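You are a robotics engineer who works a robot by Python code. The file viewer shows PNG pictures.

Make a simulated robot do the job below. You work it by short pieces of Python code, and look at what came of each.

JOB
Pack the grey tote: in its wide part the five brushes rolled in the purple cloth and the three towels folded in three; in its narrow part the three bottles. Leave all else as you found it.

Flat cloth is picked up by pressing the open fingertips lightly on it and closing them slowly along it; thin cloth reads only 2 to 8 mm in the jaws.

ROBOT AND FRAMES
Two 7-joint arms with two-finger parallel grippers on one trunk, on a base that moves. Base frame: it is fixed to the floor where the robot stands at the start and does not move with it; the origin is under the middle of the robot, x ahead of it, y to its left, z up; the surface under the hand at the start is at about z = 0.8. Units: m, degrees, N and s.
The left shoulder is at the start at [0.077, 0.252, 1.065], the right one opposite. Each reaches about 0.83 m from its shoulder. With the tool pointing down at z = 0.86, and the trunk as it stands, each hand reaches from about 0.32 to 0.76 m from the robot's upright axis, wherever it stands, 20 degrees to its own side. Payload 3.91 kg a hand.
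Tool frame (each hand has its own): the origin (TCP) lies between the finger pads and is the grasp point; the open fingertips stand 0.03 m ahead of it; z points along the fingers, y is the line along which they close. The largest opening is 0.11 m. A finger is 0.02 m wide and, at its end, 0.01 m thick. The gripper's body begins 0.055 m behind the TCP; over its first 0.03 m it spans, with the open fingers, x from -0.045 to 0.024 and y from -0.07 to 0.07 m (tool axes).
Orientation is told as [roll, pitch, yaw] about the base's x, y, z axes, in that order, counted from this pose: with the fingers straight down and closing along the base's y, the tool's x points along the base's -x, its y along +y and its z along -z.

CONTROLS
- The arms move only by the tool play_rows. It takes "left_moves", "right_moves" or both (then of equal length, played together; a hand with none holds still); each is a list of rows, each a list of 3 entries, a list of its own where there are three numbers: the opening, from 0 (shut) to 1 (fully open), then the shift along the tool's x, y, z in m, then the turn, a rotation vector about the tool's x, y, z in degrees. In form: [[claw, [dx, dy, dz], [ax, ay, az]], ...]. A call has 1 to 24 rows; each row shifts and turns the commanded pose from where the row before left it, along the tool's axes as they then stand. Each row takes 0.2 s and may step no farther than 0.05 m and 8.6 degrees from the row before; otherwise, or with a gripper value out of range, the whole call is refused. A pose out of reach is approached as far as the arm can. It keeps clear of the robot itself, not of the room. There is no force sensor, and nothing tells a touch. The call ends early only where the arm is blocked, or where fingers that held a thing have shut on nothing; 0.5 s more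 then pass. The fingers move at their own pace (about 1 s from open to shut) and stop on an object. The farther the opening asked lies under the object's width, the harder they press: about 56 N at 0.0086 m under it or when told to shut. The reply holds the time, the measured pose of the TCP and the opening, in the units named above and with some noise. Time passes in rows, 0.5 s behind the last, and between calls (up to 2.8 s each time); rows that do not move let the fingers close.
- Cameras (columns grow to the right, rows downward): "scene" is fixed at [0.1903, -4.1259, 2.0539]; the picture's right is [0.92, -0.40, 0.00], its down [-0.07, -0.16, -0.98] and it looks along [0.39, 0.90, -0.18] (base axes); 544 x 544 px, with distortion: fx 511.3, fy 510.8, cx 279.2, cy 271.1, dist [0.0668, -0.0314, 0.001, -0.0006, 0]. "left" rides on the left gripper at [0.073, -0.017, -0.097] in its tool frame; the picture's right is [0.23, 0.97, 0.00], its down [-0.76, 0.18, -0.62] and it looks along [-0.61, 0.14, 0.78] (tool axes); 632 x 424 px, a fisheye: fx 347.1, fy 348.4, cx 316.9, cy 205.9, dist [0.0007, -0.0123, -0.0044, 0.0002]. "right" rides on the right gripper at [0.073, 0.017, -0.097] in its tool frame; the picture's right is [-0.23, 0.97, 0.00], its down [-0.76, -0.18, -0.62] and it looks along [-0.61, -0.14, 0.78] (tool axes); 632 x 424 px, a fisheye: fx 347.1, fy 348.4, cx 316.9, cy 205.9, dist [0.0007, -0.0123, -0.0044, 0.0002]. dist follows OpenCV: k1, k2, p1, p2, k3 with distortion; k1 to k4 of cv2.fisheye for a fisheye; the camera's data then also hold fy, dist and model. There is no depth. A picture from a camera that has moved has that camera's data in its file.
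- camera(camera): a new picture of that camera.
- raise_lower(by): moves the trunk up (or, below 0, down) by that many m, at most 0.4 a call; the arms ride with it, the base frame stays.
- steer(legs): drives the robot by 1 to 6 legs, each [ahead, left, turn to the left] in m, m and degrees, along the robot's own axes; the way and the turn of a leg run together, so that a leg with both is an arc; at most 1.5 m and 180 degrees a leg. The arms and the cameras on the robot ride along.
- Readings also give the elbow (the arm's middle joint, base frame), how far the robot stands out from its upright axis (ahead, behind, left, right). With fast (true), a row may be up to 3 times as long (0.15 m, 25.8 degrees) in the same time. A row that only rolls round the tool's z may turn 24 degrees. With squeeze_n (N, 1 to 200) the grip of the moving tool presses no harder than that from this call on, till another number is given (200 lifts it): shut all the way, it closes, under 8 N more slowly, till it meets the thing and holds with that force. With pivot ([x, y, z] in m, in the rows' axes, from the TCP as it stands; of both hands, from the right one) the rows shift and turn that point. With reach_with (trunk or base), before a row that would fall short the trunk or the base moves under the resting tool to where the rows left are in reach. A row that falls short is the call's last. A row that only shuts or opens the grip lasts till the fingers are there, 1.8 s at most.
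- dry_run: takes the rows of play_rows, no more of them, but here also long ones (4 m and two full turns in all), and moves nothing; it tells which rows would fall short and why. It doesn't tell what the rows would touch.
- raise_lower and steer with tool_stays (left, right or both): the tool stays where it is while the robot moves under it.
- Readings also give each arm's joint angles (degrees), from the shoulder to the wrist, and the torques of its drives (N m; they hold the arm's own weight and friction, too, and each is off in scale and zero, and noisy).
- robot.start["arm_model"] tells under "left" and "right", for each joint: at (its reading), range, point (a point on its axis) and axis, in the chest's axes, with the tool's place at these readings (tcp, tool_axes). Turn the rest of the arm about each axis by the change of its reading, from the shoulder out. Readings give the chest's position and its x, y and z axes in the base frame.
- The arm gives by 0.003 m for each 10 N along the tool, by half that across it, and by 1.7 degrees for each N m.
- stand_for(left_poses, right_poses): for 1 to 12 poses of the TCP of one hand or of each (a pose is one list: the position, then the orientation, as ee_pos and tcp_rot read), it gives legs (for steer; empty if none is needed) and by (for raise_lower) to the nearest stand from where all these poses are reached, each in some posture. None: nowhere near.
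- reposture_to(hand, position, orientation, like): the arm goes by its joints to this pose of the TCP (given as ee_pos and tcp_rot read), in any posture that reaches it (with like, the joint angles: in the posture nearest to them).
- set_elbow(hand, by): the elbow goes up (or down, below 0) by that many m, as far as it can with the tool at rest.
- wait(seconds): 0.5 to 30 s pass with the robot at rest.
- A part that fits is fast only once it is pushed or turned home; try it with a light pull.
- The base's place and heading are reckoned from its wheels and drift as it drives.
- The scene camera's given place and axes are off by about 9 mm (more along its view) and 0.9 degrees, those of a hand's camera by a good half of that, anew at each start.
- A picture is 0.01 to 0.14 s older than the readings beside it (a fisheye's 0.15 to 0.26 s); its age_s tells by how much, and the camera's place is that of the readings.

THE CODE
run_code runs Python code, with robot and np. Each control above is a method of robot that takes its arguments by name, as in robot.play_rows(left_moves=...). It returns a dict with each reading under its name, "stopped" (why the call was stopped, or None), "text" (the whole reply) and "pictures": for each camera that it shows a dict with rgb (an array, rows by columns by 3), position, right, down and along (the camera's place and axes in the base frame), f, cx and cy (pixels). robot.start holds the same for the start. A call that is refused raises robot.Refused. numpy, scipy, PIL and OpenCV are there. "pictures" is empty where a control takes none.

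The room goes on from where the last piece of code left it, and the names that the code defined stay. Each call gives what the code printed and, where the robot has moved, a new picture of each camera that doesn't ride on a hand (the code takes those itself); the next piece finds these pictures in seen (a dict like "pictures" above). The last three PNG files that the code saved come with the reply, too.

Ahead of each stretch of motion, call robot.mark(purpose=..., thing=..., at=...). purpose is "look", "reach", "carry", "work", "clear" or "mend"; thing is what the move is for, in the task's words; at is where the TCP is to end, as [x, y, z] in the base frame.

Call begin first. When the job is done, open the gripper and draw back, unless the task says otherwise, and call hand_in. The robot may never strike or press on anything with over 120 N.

Request:
begin()

```text
The code runs in /workdir/runs/start0.
clock: 0.0
left_ee_pos: [0.4783, 0.1859, 1.0243]
left_tcp_rot: [-0.4, 0.1, 0.2]
left_width: 0.11
left_joint angles: [142.8, 41.6, -90.5, 105.9, 109.0, -98.1, 65.8]
left_joint torques: [16.26, 0.93, 7.18, -1.95, 0.24, 0.02, -0.06]
left_elbow: [0.3281, 0.4512, 1.16]
right_ee_pos: [0.3589, -0.2382, 1.0543]
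right_tcp_rot: [0.1, 0.5, 0.2]
right_width: 0.11
right_joint angles: [18.5, 137.4, 36.5, 127.8, -43.7, 74.1, -127.9]
right_joint torques: [9.85, 6.03, 5.46, -5.57, 0.11, -0.04, -0.01]
right_elbow: [0.1599, -0.4641, 1.309]
trunk travel left (down, up): [-0.328, 0.186]
robot x, y, heading: [-0.0028, -0.0021, 0.1]
stands out: [0.53, 0.31, 0.51, 0.54]
chest position: [0.0595, 0.0001, 1.0757]
chest axes: [[0.8473, 0.0, -0.5311], [0.0, 1.0, 0.0], [0.5311, 0.0, 0.8473]]
at 0 s; pictures: scene
```

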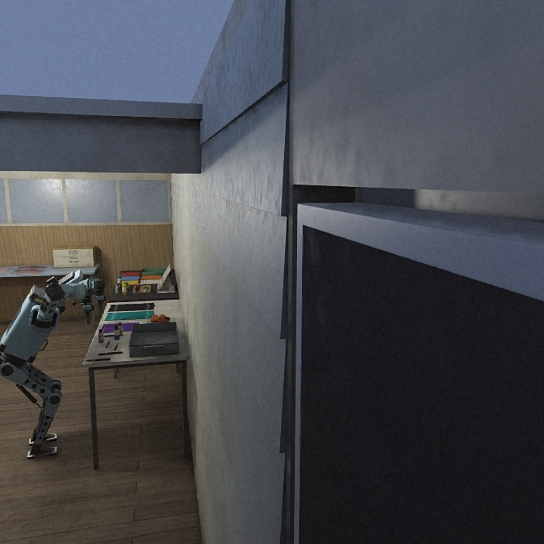

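```python
from PIL import Image
import cv2, json
print(robot.start.keys())
print(robot.start['arm_model'])
def save(p,name,s=1,crop=None):
    im=p['rgb']
    if crop: im=im[crop[1]:crop[3],crop[0]:crop[2]]
    im=Image.fromarray(np.asarray(im).astype(np.uint8))
    if s!=1: im=im.resize((int(im.width*s),int(im.height*s)),Image.LANCZOS)
    im.save(name)
L=robot.camera(camera='left'); R=robot.camera(camera='right'); S=robot.camera(camera='scene')
print(L['text']); print({k:v for k,v in L['pictures']['left'].items() if k!='rgb'})
save(L['pictures']['left'],'l.png',2);save(R['pictures']['right'],'r.png',2);save(S['pictures']['scene'],'s.png',6,(60,250,210,400))
```

```text
dict_keys(['stopped', 'text', 'clock', 'left_ee_pos', 'left_tcp_rot', 'left_width', 'left_joint angles', 'left_joint torques', 'left_elbow', 'right_ee_pos', 'right_tcp_rot', 'right_width', 'right_joint angles', 'right_joint torques', 'right_elbow', 'trunk travel left (down, up)', 'robot x, y, heading', 'stands out', 'chest position', 'chest axes', 'pictures', 'arm_model'])
{'left': {'at': [142.83, 41.63, -90.52, 105.87, 108.97, -98.09, 65.79], 'range': [[-66.0, 170.0], [-23.0, 147.0], [-147.0, 147.0], [2.0, 144.0], [-164.0, 164.0], [-115.0, 115.0], [-172.0, 172.0]], 'point': [[0.02, 0.182, 0.0], [0.02, 0.252, 0.0], [0.0651, 0.3183, 0.0595], [0.1826, 0.4507, 0.2139], [0.2254, 0.3752, 0.2689], [0.2817, 0.187, 0.3401], [0.3108, 0.1867, 0.2935]], 'axis': [[0.0, -1.0, 0.0], [-0.7968, 0.0, 0.6042], [-0.4516, -0.6643, -0.5956], [0.7931, 0.0068, -0.609], [-0.2695, 0.9006, -0.341], [-0.7743, -0.4132, -0.4792], [-0.5289, 0.0068, 0.8487]], 'slides': [False, False, False, False, False, False, False], 'tcp': [0.3822, 0.1858, 0.1789], 'tool_axes': [[-0.8487, -0.0034, -0.5289], [0.0007, 1.0, -0.0075], [0.5289, -0.0068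, -0.8487]]}, 'right': {'at': [18.45, 137.38, 36.52, 127.79, -43.66, 74.07, -127.89], 'range': [[-66.0, 170.0], [-23.0, 147.0], [-147.0, 147.0], [2.0, 144.0], [-164.0, 164.0], [-115.0, 115.0], [-172.0, 172.0]], 'point': [[0.02, -0.182, 0.0], [0.02, -0.252, 0.0], [-0.0033, -0.3196, 0.0697], [-0.0385, -0.4642, 0.2514], [0.031, -0.3974, 0.2871], [0.1656, -0.2384, 0.3028], [0.1944, -0.2383, 0.2559]], 'axis': [[0.0, -1.0, 0.0], [-0.9486, 0.0, -0.3165], [-0.2329, -0.6771, 0.6981], [-0.7367, 0.5914, 0.3279], [0.6444, 0.761, 0.0752], [-0.6745, 0.612, -0.4129], [0.5233, 0.0018, -0.8521]], 'slides': [False, False, False, False, False, False, False], 'tcp': [0.2651, -0.2381, 0.1409], 'tool_axes': [[-0.8521, -0.0028, -0.5233], [-0.0033, 1.0, 0.0], [0.5233, 0.0018, -0.8521]]}}
taken
{'position': array([0.4054, 0.169 , 1.1222]), 'right': array([-0.2295,  0.9732, -0.0059]), 'down': array([0.763 , 0.1837, 0.6198]), 'along': array([ 0.6043,  0.1378, -0.7848]), 'f': 347.1, 'cx': 316.9, 'cy': 205.9, 'fy': 348.4, 'dist': array([ 0.0007, -0.0123, -0.0044,  0.0002]), 'model': 'fisheye', 'age_s': 0.219}
at 0 s; pictures: l.png, r.png, s.png
```

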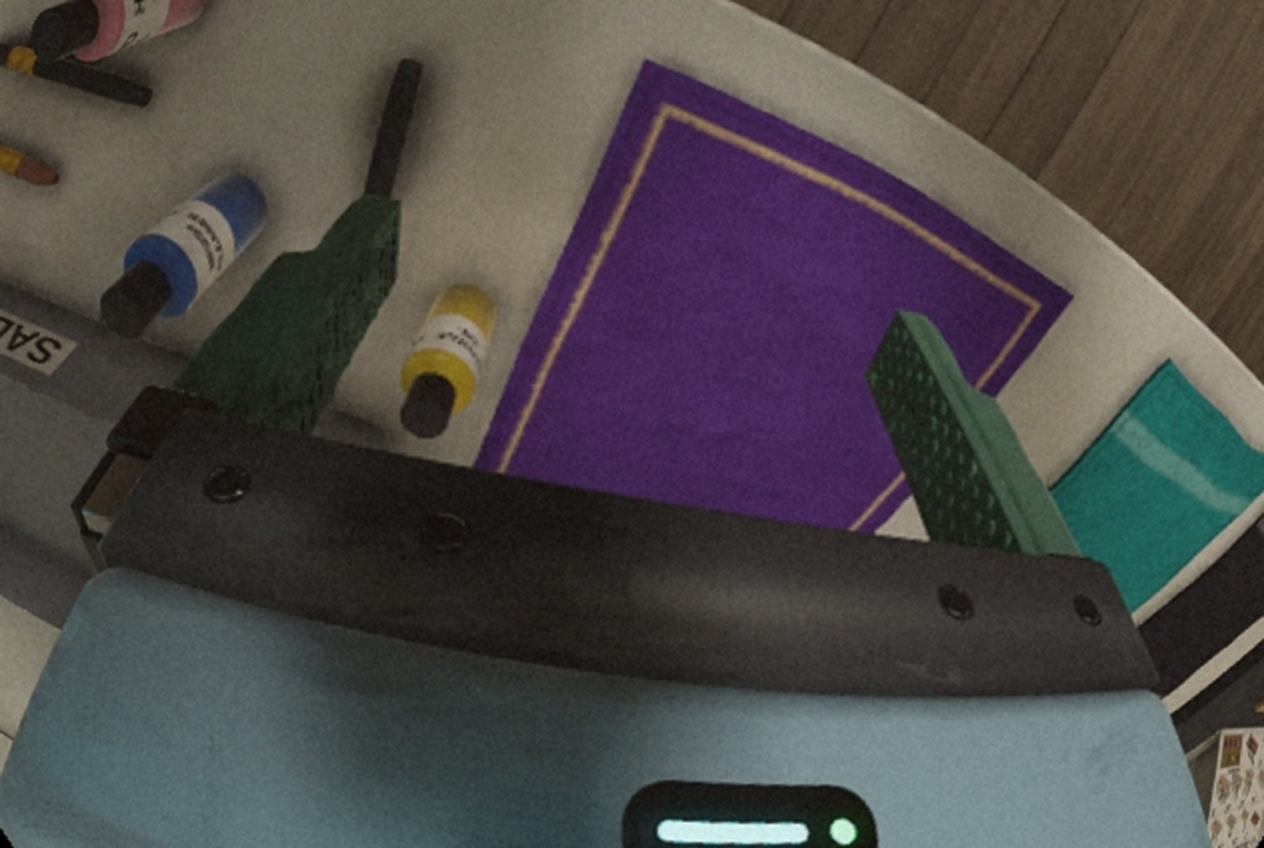

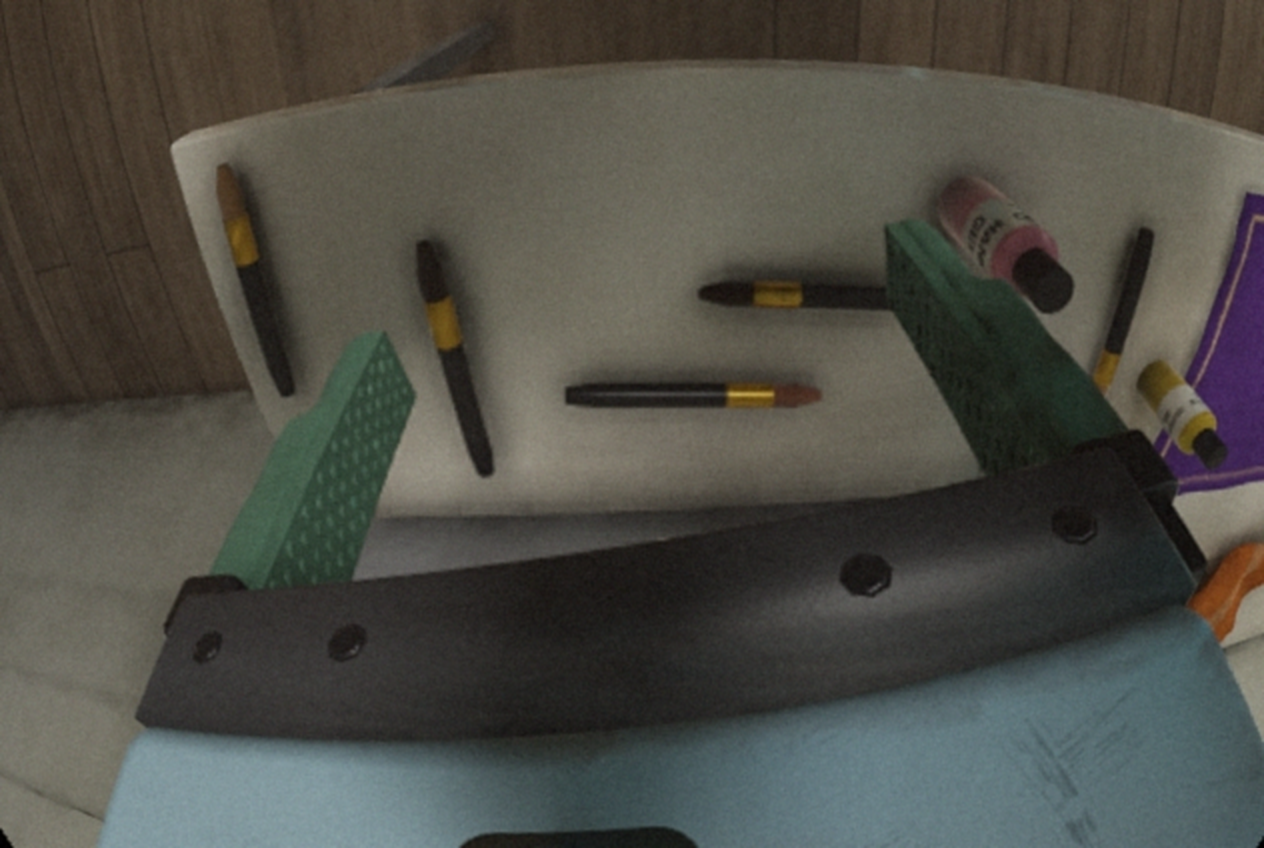

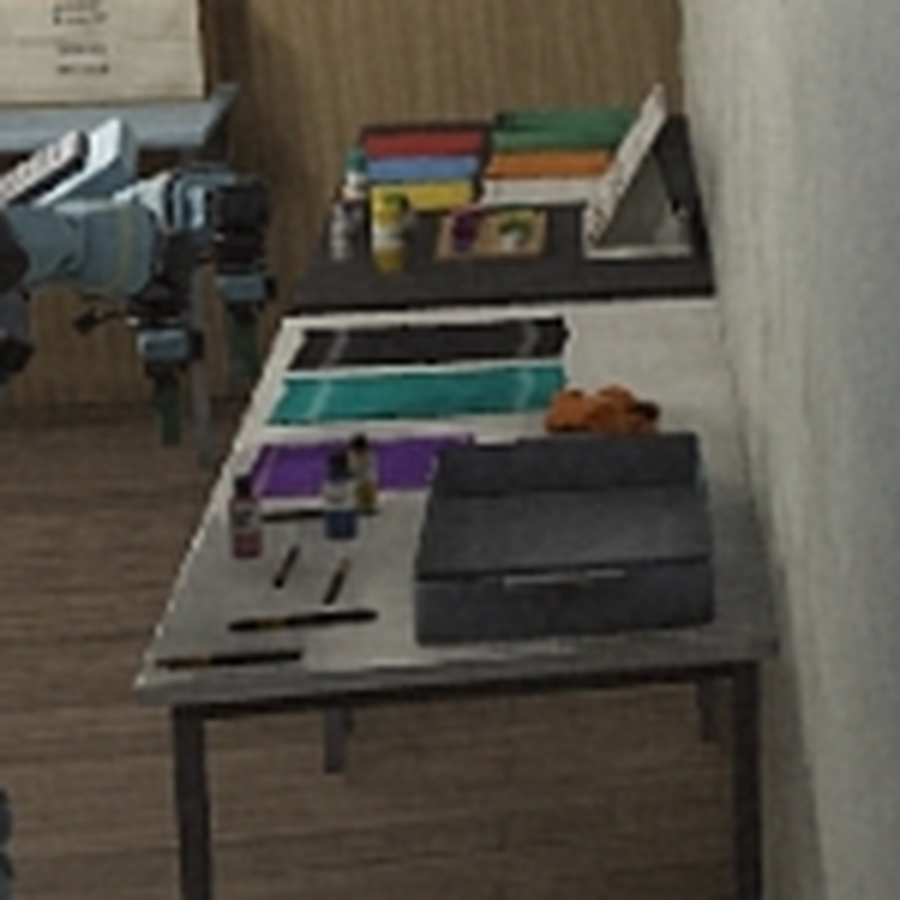

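```python
from scipy.spatial.transform import Rotation as Rot
def proj(p,P):
    P=np.asarray(P,float); sh=P.shape[:-1]; P=P.reshape(-1,3)-np.asarray(p['position'])
    X=P@np.asarray(p['right']);Y=P@np.asarray(p['down']);Z=P@np.asarray(p['along'])
    d=p['dist']; fy=p.get('fy',p['f'])
    if p.get('model')=='fisheye':
        r=np.hypot(X,Y); th=np.arctan2(r,Z); t2=th*th
        td=th*(1+d[0]*t2+d[1]*t2**2+d[2]*t2**3+d[3]*t2**4)
        s=td/np.maximum(r,1e-9); u=p['f']*X*s+p['cx']; v=fy*Y*s+p['cy']
        bad=th>1.35
    else:
        x=X/Z;y=Y/Z;r2=x*x+y*y;k=1+d[0]*r2+d[1]*r2**2+d[4]*r2**3
        u=p['f']*(x*k+2*d[2]*x*y+d[3]*(r2+2*x*x))+p['cx']; v=fy*(y*k+d[2]*(r2+2*y*y)+2*d[3]*x*y)+p['cy']; bad=Z<=0
    u=np.where(bad,-1e4,u);v=np.where(bad,-1e4,v)
    return np.stack([u,v],-1).reshape(sh+(2,))
def ray(p,u,v):
    d=p['dist'];fy=p.get('fy',p['f']);x=(u-p['cx'])/p['f'];y=(v-p['cy'])/fy
    if p.get('model')=='fisheye':
        td=np.hypot(x,y);th=td
        for _ in range(20):
            t2=th*th; th=td/(1+d[0]*t2+d[1]*t2**2+d[2]*t2**3+d[3]*t2**4)
        s=np.sin(th)/max(td,1e-9); c=np.array([x*s,y*s,np.cos(th)])
    else:
        K=np.array([[p['f'],0,p['cx']],[0,fy,p['cy']],[0,0,1]])
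        q=cv2.undistortPoints(np.array([[[u,v]]],float),K,np.array(d,float))[0,0]; c=np.array([q[0],q[1],1]);c/=np.linalg.norm(c)
    r=c[0]*np.asarray(p['right'])+c[1]*np.asarray(p['down'])+c[2]*np.asarray(p['along'])
    return r/np.linalg.norm(r)
def onz(p,u,v,z):
    r=ray(p,u,v);o=np.asarray(p['position']);return o+r*(z-o[2])/r[2]
def tri(obs):
    A=np.zeros((3,3));b=np.zeros(3)
    for p,u,v in obs:
        r=ray(p,u,v);M=np.eye(3)-np.outer(r,r);A+=M;b+=M@np.asarray(p['position'])
    X=np.linalg.solve(A,b)
    return X,[np.round(proj(p,X)-[u,v],1) for p,u,v in obs]
def ortho(p,name,z=0.8,xr=(0.2,1.0),yr=(-0.6,0.9),ppm=900,step=0.05,gain=1.4):
    # picture: up=+x, left=+y
    W=int((yr[1]-yr[0])*ppm);H=int((xr[1]-xr[0])*ppm)
    ys=yr[1]-(np.arange(W)+.5)/ppm; xs=xr[1]-(np.arange(H)+.5)/ppm
    P=np.stack(np.broadcast_arrays(xs[:,None],ys[None,:],z),-1)
    uv=proj(p,P).astype(np.float32)
    im=cv2.remap(np.asarray(p['rgb']).astype(np.uint8),uv[...,0],uv[...,1],cv2.INTER_CUBIC)
    im=np.clip(im.astype(float)*gain,0,255).astype(np.uint8)
    ov=im.copy()
    if step:
      for x in np.arange(np.ceil(xr[0]/step-1e-6)*step,xr[1],step):
        r=int((xr[1]-x)*ppm);cv2.line(ov,(0,r),(W,r),(255,255,255),1)
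      for y in np.arange(np.ceil(yr[0]/step-1e-6)*step,yr[1],step):
        c=int((yr[1]-y)*ppm);cv2.line(ov,(c,0),(c,H),(255,255,255),1)
      im=cv2.addWeighted(im,.75,ov,.25,0)
      for x in np.arange(np.ceil(xr[0]/step-1e-6)*step,xr[1],step):
        r=int((xr[1]-x)*ppm);cv2.putText(im,'%.2f'%x,(2,r-2),0,.4,(255,255,0),1)
      for y in np.arange(np.ceil(yr[0]/step-1e-6)*step,yr[1],step):
        c=int((yr[1]-y)*ppm);cv2.putText(im,'%.2f'%y,(c+2,12),0,.36,(0,255,255),1)
    if name: Image.fromarray(im).save(name)
    return im
L0=L['pictures']['left'];R0=R['pictures']['right'];S0=S['pictures']['scene']
print({k:v for k,v in S0.items() if k!='rgb'})
ortho(L0,'l.png');ortho(R0,'r.png');ortho(S0,'s.png',xr=(0.1,1.1),yr=(-0.6,1.2),ppm=700,step=0.1)
print(tri([(L0,645/2,60/2),(R0,1247/2,195/2)]))
print(tri([(L0,410/2,60/2),(R0,1146/2,229/2)]))
print(tri([(L0,424/2,418/2),(R0,1213/2,455/2)]))
print(tri([(L0,58/2,180/2),(R0,821/2,395/2)]))
```

```text
{'position': array([ 0.1903, -4.1259,  2.0539]), 'right': array([ 0.9174, -0.398 ,  0.    ]), 'down': array([-0.0707, -0.163 , -0.9841]), 'along': array([ 0.3917,  0.9028, -0.1777]), 'f': 511.3, 'cx': 279.2, 'cy': 271.1, 'fy': 510.8, 'dist': array([ 0.0668, -0.0314,  0.001 , -0.0006,  0.    ]), 'model': 'radial', 'age_s': 0.028}
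(array([0.46074098, 0.18313881, 0.79758746]), [array([-2.3,  3.8]), array([ 0.6, -2.7])])
(array([0.47873834, 0.07583563, 0.80083975]), [array([-1.5,  3. ]), array([ 0.4, -2.4])])
(array([0.6171052 , 0.11816491, 0.88370876]), [array([-0.6,  1.7]), array([ 0. , -1.2])])
(array([ 0.5634365 , -0.16202803,  0.80080467]), [array([-1. ,  2.5]), array([ 0.1, -2.6])])
at 0 s; pictures: l.png, r.png, s.png
```

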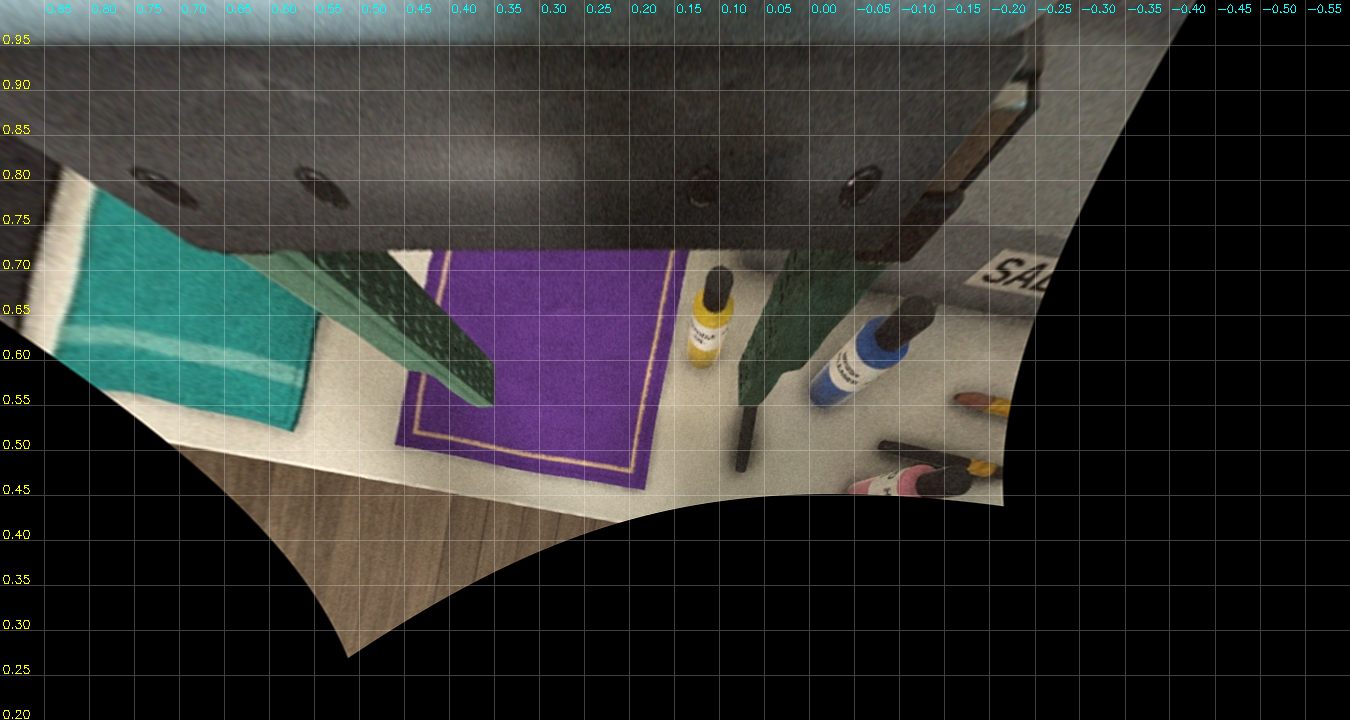

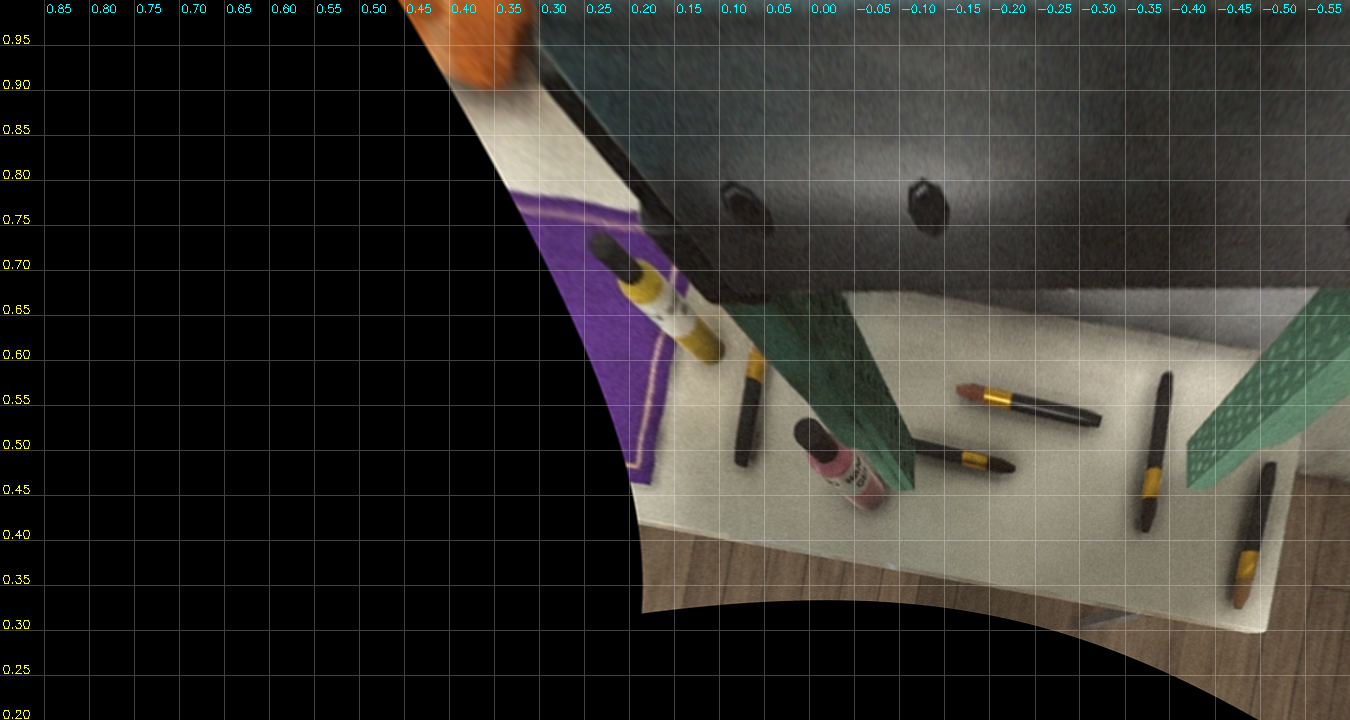

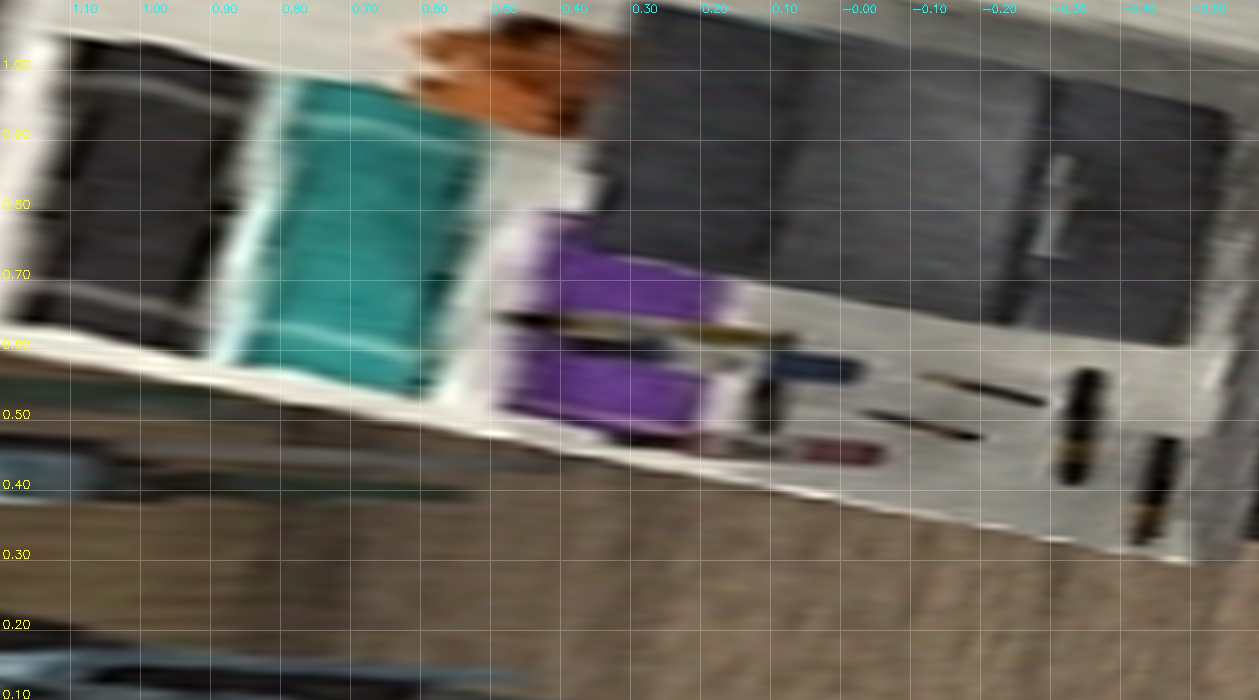

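```python
from scipy.spatial.transform import Slerp
RZ0=np.diag([-1.,1.,-1.])
def RM(r=0,p=0,y=0): return Rot.from_euler('xyz',[r,p,y],degrees=True).as_matrix()@RZ0
def RPY(M): return Rot.from_matrix(M@RZ0.T).as_euler('xyz',degrees=True)
np.set_printoptions(precision=4,suppress=True,linewidth=160)
ST={'last':robot.start}
CMD={}
def sync(r=None,hands=('left','right')):
    r=r or ST['last']
    for h in hands:
        g=CMD[h][2] if h in CMD else 1.0
        CMD[h]=[np.array(r[h+'_ee_pos'],float),RM(*r[h+'_tcp_rot']),g]
sync()
def rows_from(start,poses):
    p,M,g=start;out=[]
    for q,N,gg in poses:
        d=M.T@(q-p); a=Rot.from_matrix(M.T@N).as_rotvec(degrees=True)
        out.append([float(np.clip(gg,0,1)),[float(x) for x in d],[float(x) for x in a]]);p,M=q,N
    return out
def seg_n(a,b,v,w):
    d=np.linalg.norm(b[0]-a[0]);an=np.degrees(Rot.from_matrix(a[1].T@b[1]).magnitude())
    return max(1,int(np.ceil(d/v-1e-6)),int(np.ceil(an/w-1e-6)))
def interp(a,b,n):
    rv=Rot.from_matrix(a[1].T@b[1]).as_rotvec()
    return [[a[0]+(b[0]-a[0])*t,a[1]@Rot.from_rotvec(rv*t).as_matrix(),a[2]+(b[2]-a[2])*t] for t in (np.arange(n)+1)/n]
def W(p=None,R=None,g=None,v=None,n=None): return dict(p=p,R=R,g=g,v=v,n=n)
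def plan(left=None,right=None,v=0.045,w=8.0):
    ws={h:x for h,x in (('left',left),('right',right)) if x}
    cur={h:list(CMD[h]) for h in ws}; out={h:[] for h in ws}
    K=max(len(x) for x in ws.values())
    for k in range(K):
        tg={};n=1
        for h in ws:
            x=ws[h][k] if k<len(ws[h]) and ws[h][k] else W()
            R=x['R']
            if R is not None and np.shape(R)!=(3,3): R=RM(*R)
            tg[h]=[np.array(x['p'],float) if x['p'] is not None else cur[h][0],R if R is not None else cur[h][1],x['g'] if x['g'] is not None else cur[h][2]]
            n=max(n,seg_n(cur[h],tg[h],x['v'] or v,w),x['n'] or 1)
        for h in ws:
            out[h]+=interp(cur[h],tg[h],n);cur[h]=tg[h]
    return out
def show(r,hands=('left','right')):
    print('t',r.get('clock'),'stopped:',r.get('stopped'),'base',r.get('robot x, y, heading'),'chest',r.get('chest position'),'trunk',r.get('trunk travel left (down, up)'))
    for h in hands:
        print(' ',h,r[h+'_ee_pos'],r[h+'_tcp_rot'],'w',r[h+'_width'],'meas-cmd mm',np.round(1000*(np.array(r[h+'_ee_pos'])-CMD[h][0]),1),'J',r[h+'_joint angles'],'elb',r[h+'_elbow'])
def dry(out):
    n=len(next(iter(out.values()))); idx=list(range(n)) if n<=24 else sorted(set(np.round(np.linspace(0,n-1,24)).astype(int)))
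    r=robot.dry_run(**{h+'_moves':rows_from(CMD[h],[out[h][i] for i in idx]) for h in out}); print('DRY',n,'rows:',r['text']); return r
def play(out,quiet=False,**kw):
    n=len(next(iter(out.values())));i=0
    nch=int(np.ceil(n/24)); sz=int(np.ceil(n/nch))
    while i<n:
        ch={h:out[h][i:i+sz] for h in out}
        r=robot.play_rows(**{h+'_moves':rows_from(CMD[h],ch[h]) for h in ch},**kw);ST['last']=r
        for h in ch: CMD[h]=list(ch[h][-1])
        i+=sz
        if r['stopped']:
            print('STOPPED',r['text']); sync(r,tuple(out)); break
    if not quiet: show(r,tuple(out))
    return r
def go(left=None,right=None,v=0.045,w=8.0,**kw): return play(plan(left,right,v,w),**kw)
PICS=[]
def cam(h,name=None,s=2,avg=1):
    ps=[robot.camera(camera=h)['pictures'][h] for _ in range(avg)]
    p=dict(ps[-1])
    if avg>1: p['rgb']=np.mean([q['rgb'] for q in ps],0).round().astype(np.uint8)
    PICS.append(p)
    if name:
        im=np.clip(np.asarray(p['rgb']).astype(float)*1.3,0,255).astype(np.uint8)
        save({'rgb':im},name,s)
    return p
o=plan(left=[W([0.55,0.42,1.25],[0,-18,-10])],right=[W([0.52,-0.22,1.22],[0,-18,-10])])
dry(o)
Sa=cam('scene',avg=12); save(Sa,'s.png',8,(80,285,200,375))
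```

```text
DRY 8 rows: every row is in reach
at 0 s; pictures: scene, s.png
```

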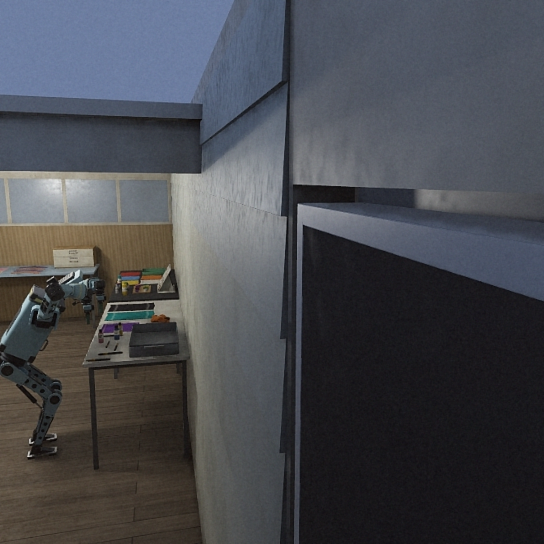

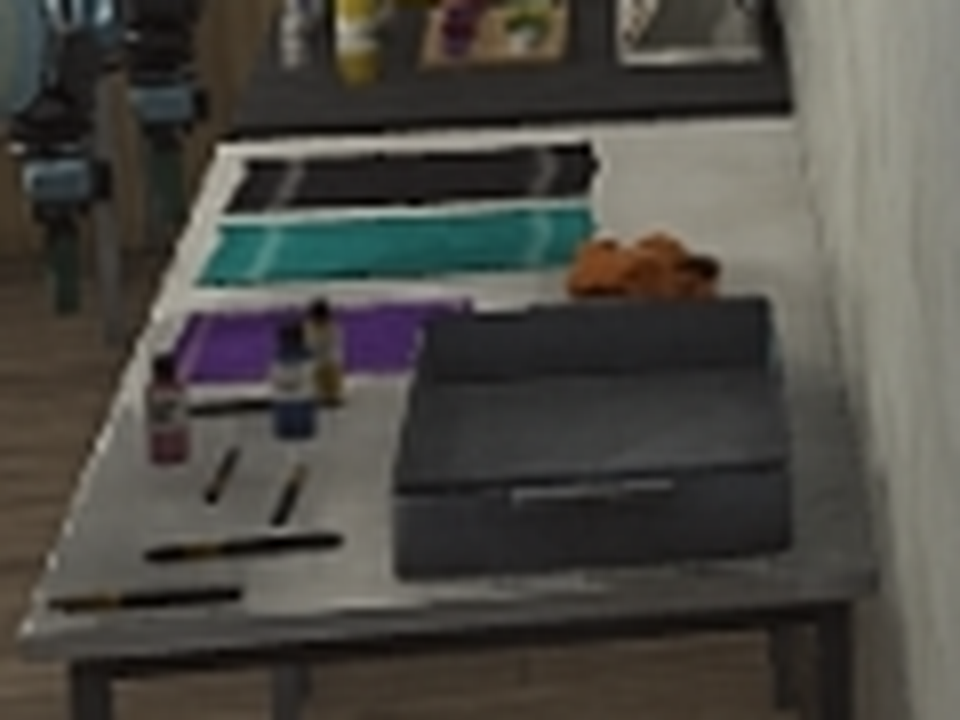

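```python
robot.mark(purpose='look',thing='grey tote, towels and purple cloth',at=[0.52,-0.18,1.22])
r=go(left=[W([0.56,0.42,1.25],[0,-18,-10])],right=[W([0.53,-0.16,1.22],[0,-18,-10])])
print(r['text'])
L1=cam('left','l.png',avg=4);R1=cam('right','r.png',avg=4)
```

```text
t 2.2 stopped: None base [-0.0028, -0.0021, 0.1] chest [0.0593, 0.0002, 1.0756] trunk [-0.328, 0.186]
  left [0.5494, 0.3908, 1.2216] [-0.3, -15.8, -8.6] w 0.11 meas-cmd mm [-10.6 -29.2 -28.4] J [158.0, 48.2, -84.9, 69.2, 98.6, -112.6, 15.6] elb [0.272, 0.4801, 1.2101]
  right [0.4985, -0.175, 1.1902] [-0.3, -14.7, -8.1] w 0.11 meas-cmd mm [-31.5 -15.  -29.8] J [-17.5, 146.7, 88.6, 90.7, -69.0, 104.4, -112.9] elb [0.301, -0.4099, 1.2561]
clock: 2.2
left_ee_pos: [0.5494, 0.3908, 1.2216]
left_tcp_rot: [-0.3, -15.8, -8.6]
left_width: 0.11
left_joint angles: [158.0, 48.2, -84.9, 69.2, 98.6, -112.6, 15.6]
left_joint torques: [15.47, -3.89, 5.03, -0.82, 0.04, 0.17, -0.05]
left_elbow: [0.272, 0.4801, 1.2101]
right_ee_pos: [0.4985, -0.175, 1.1902]
right_tcp_rot: [-0.3, -14.7, -8.1]
right_width: 0.11
right_joint angles: [-17.5, 146.7, 88.6, 90.7, -69.0, 104.4, -112.9]
right_joint torques: [16.67, 1.49, 6.81, -3.77, -0.05, -0.21, -0.03]
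right_elbow: [0.301, -0.4099, 1.2561]
right hand out of reach, approached as far as the arm can: row 7 (row 7: joint 2 at its end (1 is at the shoulder); short by 0.015 m and 1.0 degrees)
left joints allow a turn about the tool's z of: [180.0, -150.0]
right joints allow a turn about the tool's z of: [280.0, -60.0]
trunk travel left (down, up): [-0.328, 0.186]
robot x, y, heading: [-0.0028, -0.0021, 0.1]
stands out: [0.58, 0.31, 0.54, 0.48]
chest position: [0.0593, 0.0002, 1.0756]
chest axes: [[0.8473, 0.0, -0.531], [0.0, 1.0, -0.0001], [0.531, 0.0001, 0.8473]]
at 2 s; pictures: scene, l.png, r.png
```

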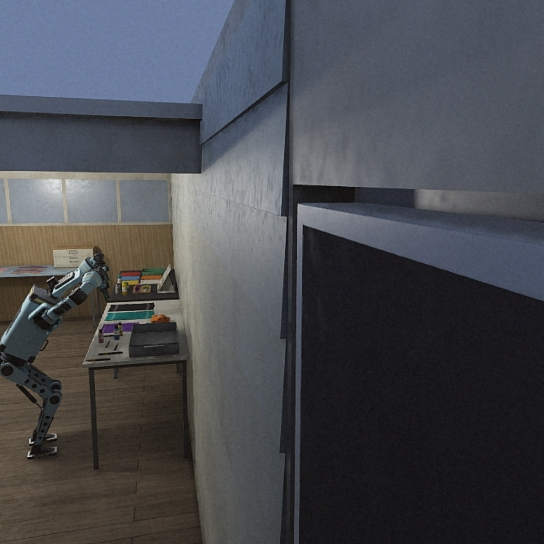

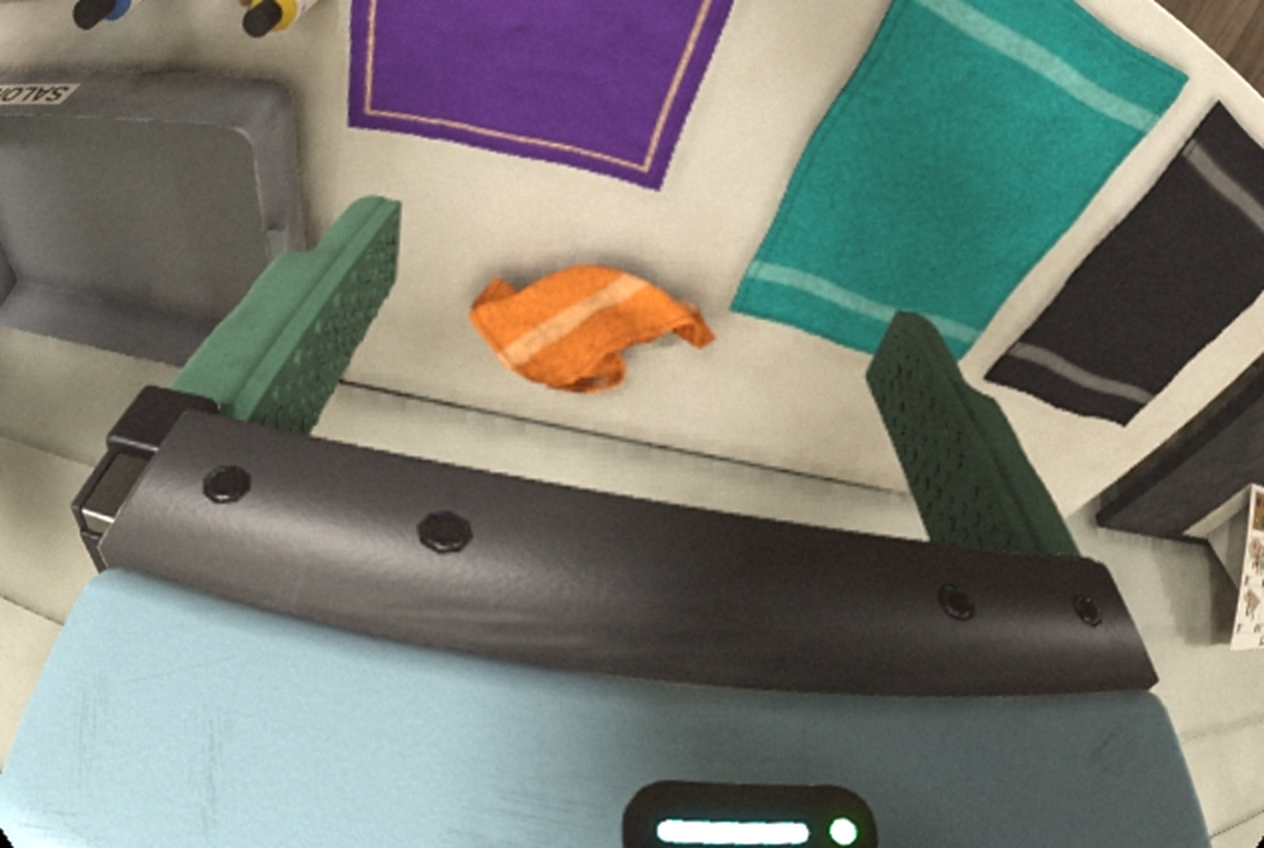

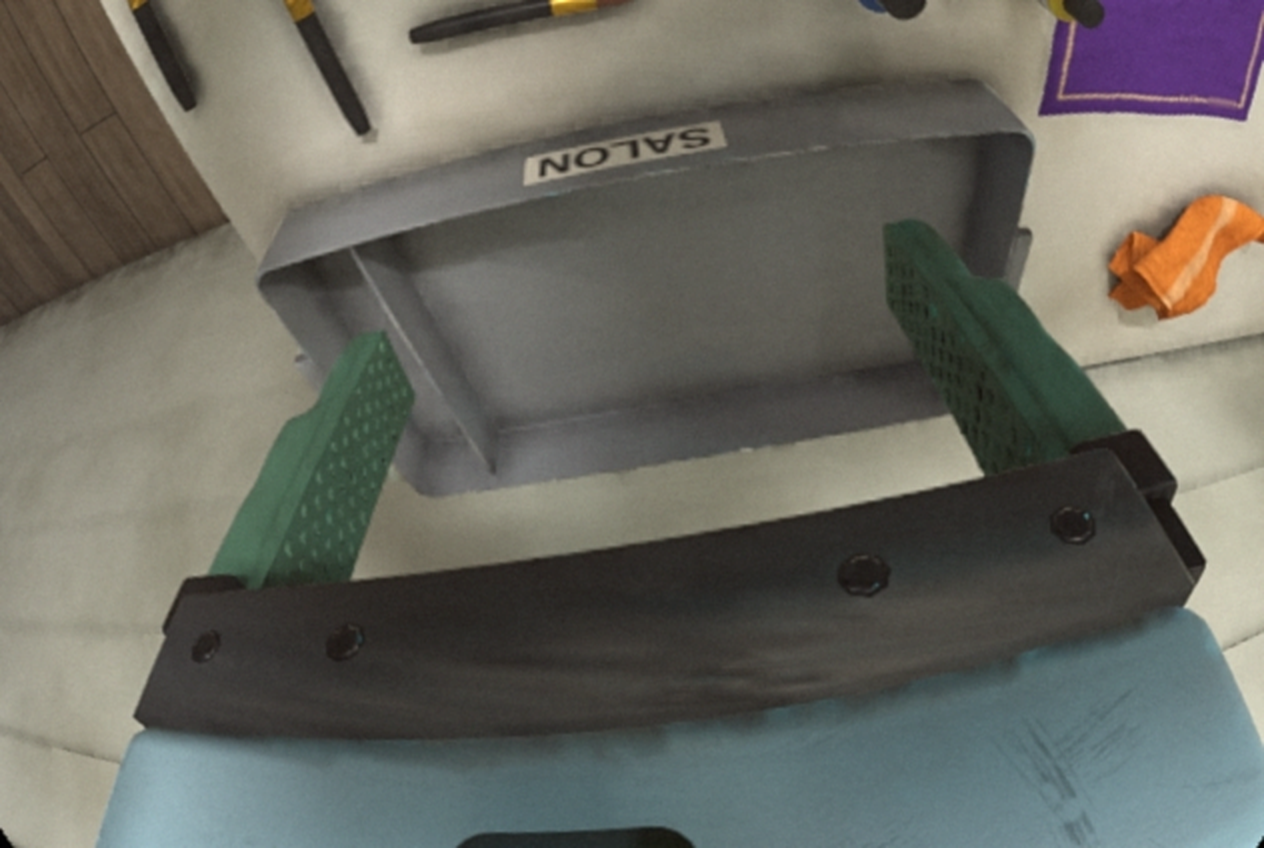

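```python
sync()
def play(out,quiet=False,**kw):
    n=len(next(iter(out.values())));i=0
    nch=int(np.ceil(n/24)); sz=int(np.ceil(n/nch))
    while i<n:
        ch={h:out[h][i:i+sz] for h in out}
        r=robot.play_rows(**{h+'_moves':rows_from(CMD[h],ch[h]) for h in ch},**kw);ST['last']=r
        for h in ch: CMD[h]=list(ch[h][-1])
        i+=sz
        extra=[l for l in r['text'].split('\n') if not any(l.startswith(k) for k in ('clock','left_','right_','left joints allow','right joints allow','trunk travel','robot x','stands out','chest '))]
        if extra: print('NOTE',extra)
        if r['stopped'] or 'out of reach' in r['text'] or 'short' in r['text']:
            print('STOPPED',r['stopped']); show(r,tuple(out)); sync(r,tuple(out)); r['bad']=True; return r
    if not quiet: show(r,tuple(out))
    r['bad']=False
    return r
ortho(L1,'l.png',xr=(0.4,1.25),yr=(-0.2,1.3),gain=1.1);ortho(R1,'r.png',xr=(0.4,1.25),yr=(-0.7,0.8),gain=1.2)
print('purple far corners',tri([(L1,349/2,126/2),(R1,1040/2,115/2)]),tri([(L1,660/2,190/2),(R1,1246/2,120/2)]))
print('label',tri([(L1,80/2,84/2),(R1,718/2,122/2)]),tri([(L1,65/2,104/2),(R1,726/2,147/2)]))
print('rim corner',tri([(L1,245/2,130/2),(R1,1025/2,136/2)]))
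print('orange corner',tri([(L1,497/2,278/2),(R1,1135/2,231/2)]))
```

```text
purple far corners (array([0.7599, 0.1226, 0.7893]), [array([ 0. , -0.5]), array([0.1, 0.6])]) (array([0.8132, 0.4031, 0.7871]), [array([ 0.2, -1. ]), array([0.1, 0.9])])
label (array([ 0.668 , -0.1536,  0.8205]), [array([-0. ,  0.2]), array([-0.1, -0.2])]) (array([ 0.673 , -0.1535,  0.8484]), [array([-0. ,  0.3]), array([-0.1, -0.3])])
rim corner (array([0.7158, 0.0659, 0.866 ]), [array([-0.2,  1.1]), array([-0.2, -1.1])])
orange corner (array([0.9304, 0.2504, 0.7953]), [array([ 0.2, -1.4]), array([0.2, 1.3])])
at 2 s; pictures: l.png, r.png
```

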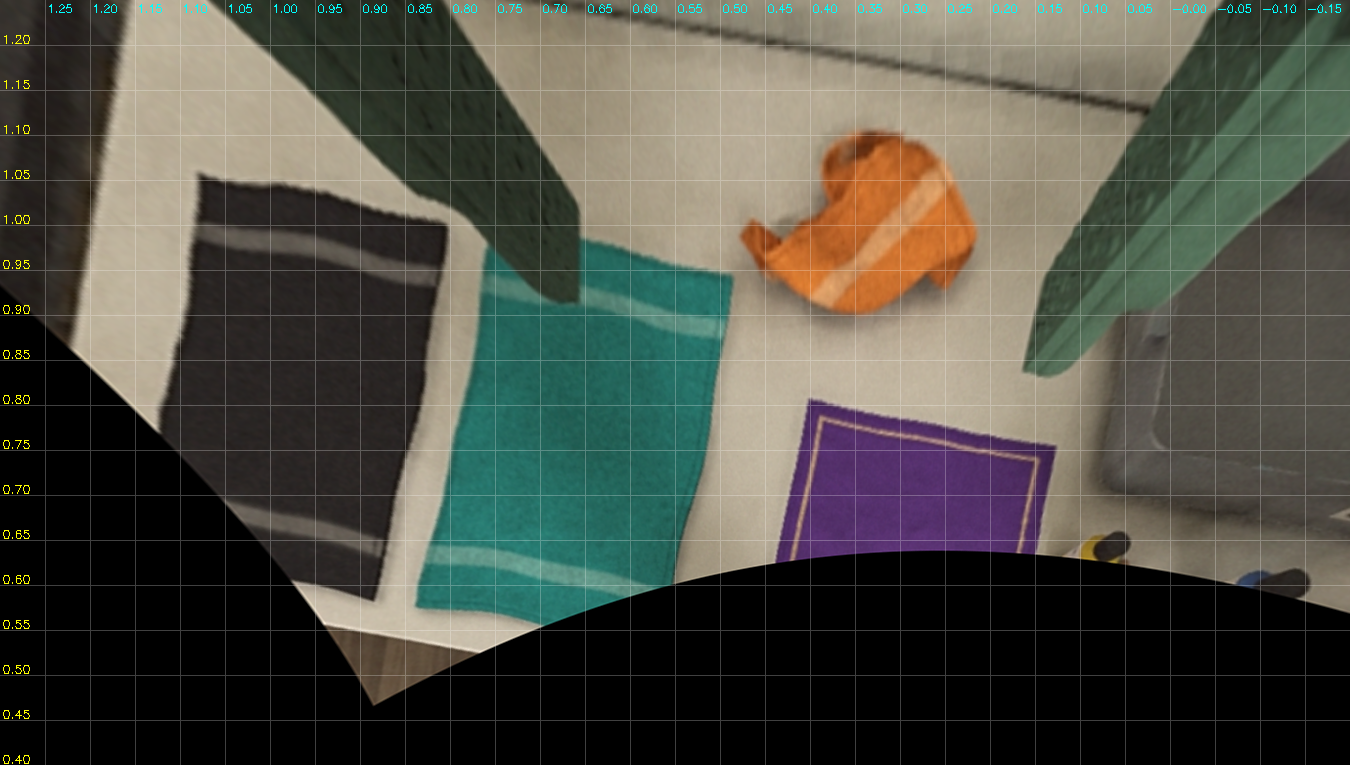

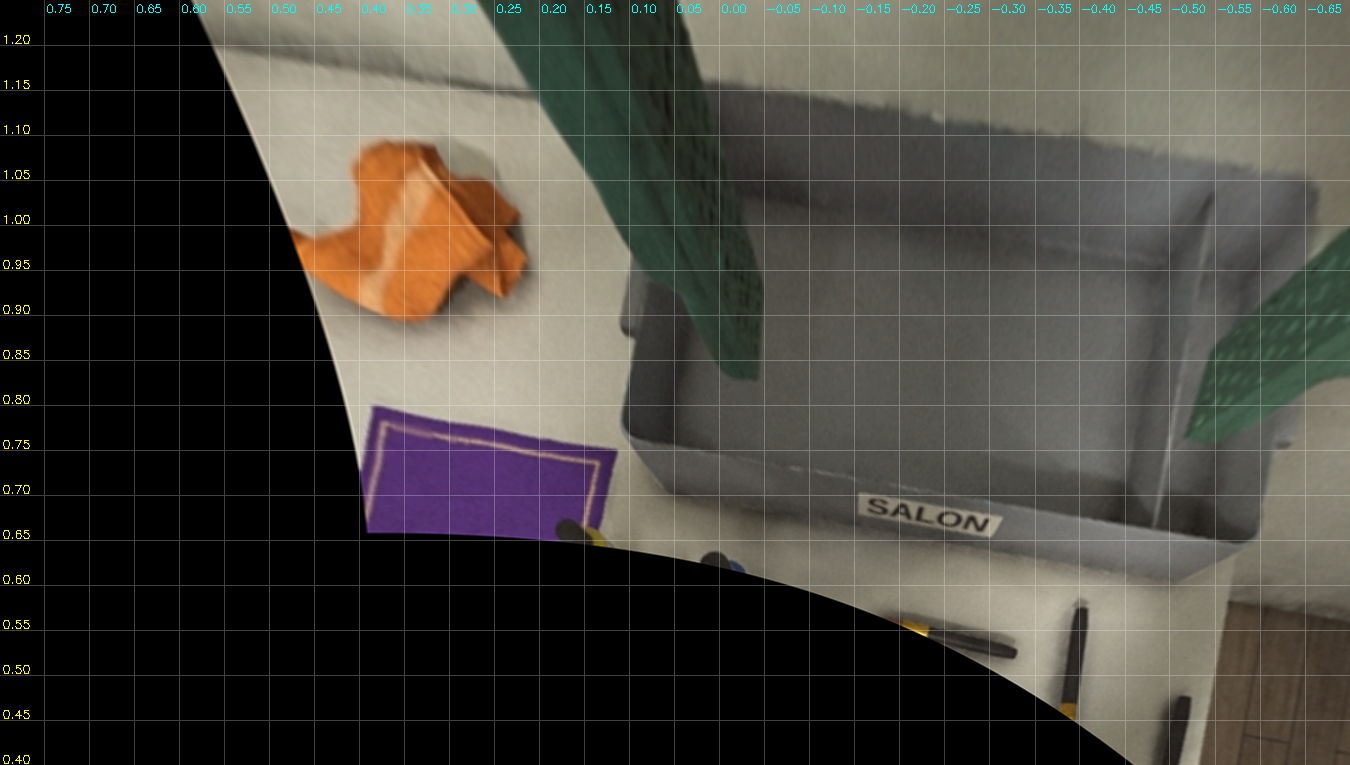

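```python
def toolcam(p,pos,M):
    q=dict(p);q['position']=M.T@(np.asarray(p['position'])-pos)
    for k in('right','down','along'):q[k]=M.T@np.asarray(p[k])
    return q
s0=robot.start
TL=toolcam(L1,np.array(ST['last']['left_ee_pos']),RM(*ST['last']['left_tcp_rot']))
TR=toolcam(R1,np.array(ST['last']['right_ee_pos']),RM(*ST['last']['right_tcp_rot']))
for T in (TL,TR): print({k:T[k] for k in ('position','right','down','along')})
def crop(p,box,s,pts=(),gain=1.4,grid=20):
    im=np.asarray(p['rgb']).astype(float)[box[1]:box[3],box[0]:box[2]]
    im=np.clip(im*gain,0,255).astype(np.uint8)
    im=cv2.resize(im,None,fx=s,fy=s,interpolation=cv2.INTER_CUBIC)
    for u,v in pts:
        c=(int((u-box[0]+.5)*s),int((v-box[1]+.5)*s));cv2.circle(im,c,3,(255,0,0),-1)
    if grid:
      for u in range(int(np.ceil(box[0]/grid)*grid),box[2],grid):
        c=int((u-box[0]+.5)*s);cv2.line(im,(c,0),(c,8),(255,255,0),1);cv2.putText(im,str(u),(c+2,18),0,.4,(255,255,0),1)
      for v in range(int(np.ceil(box[1]/grid)*grid),box[3],grid):
        c=int((v-box[1]+.5)*s);cv2.line(im,(0,c),(8,c),(255,255,0),1);cv2.putText(im,str(v),(10,c+4),0,.4,(255,255,0),1)
    return im
def put(name,*ims):
    h=max(i.shape[0] for i in ims)
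    Image.fromarray(np.hstack([np.pad(i,((0,h-i.shape[0]),(0,4),(0,0))) for i in ims])).save(name)
tips=np.array([[x,y,0.03] for x in(-.01,.01) for y in(-.065,-.055,.055,.065)])
a=proj(TL,tips);b=proj(TR,tips);print(a,b)
put('a.png',crop(L1,(140,80,240,180),6,a),crop(L1,(410,130,510,230),6,a))
put('b.png',crop(R1,(140,140,240,240),6,b),crop(R1,(410,90,510,190),6,b))
put('c.png',crop(L0,(0,0,260,230),3),crop(R0,(440,70,632,250),3.5))
```

```text
{'position': array([ 0.0732, -0.0173, -0.0976]), 'right': array([0.2272, 0.9739, 0.0005]), 'down': array([-0.7613,  0.1779, -0.6235]), 'along': array([-0.6073,  0.1412,  0.7818])}
{'position': array([ 0.0732,  0.0173, -0.0972]), 'right': array([-0.2274,  0.9738, -0.    ]), 'down': array([-0.7622, -0.1779, -0.6225]), 'along': array([-0.6062, -0.1415,  0.7827])}
[[170.0793 150.1562]
 [190.8835 153.7168]
 [424.7753 198.8646]
 [442.5014 202.6665]
 [170.4959 109.3222]
 [192.7039 112.676 ]
 [441.7937 164.4037]
 [460.1057 169.2371]] [[191.1912 203.714 ]
 [208.9457 199.9248]
 [443.3907 154.737 ]
 [464.2398 151.1582]
 [173.5289 170.2337]
 [191.8698 165.4093]
 [441.5984 113.6052]
 [463.8582 110.2337]]
at 2 s; pictures: a.png, b.png, c.png
```

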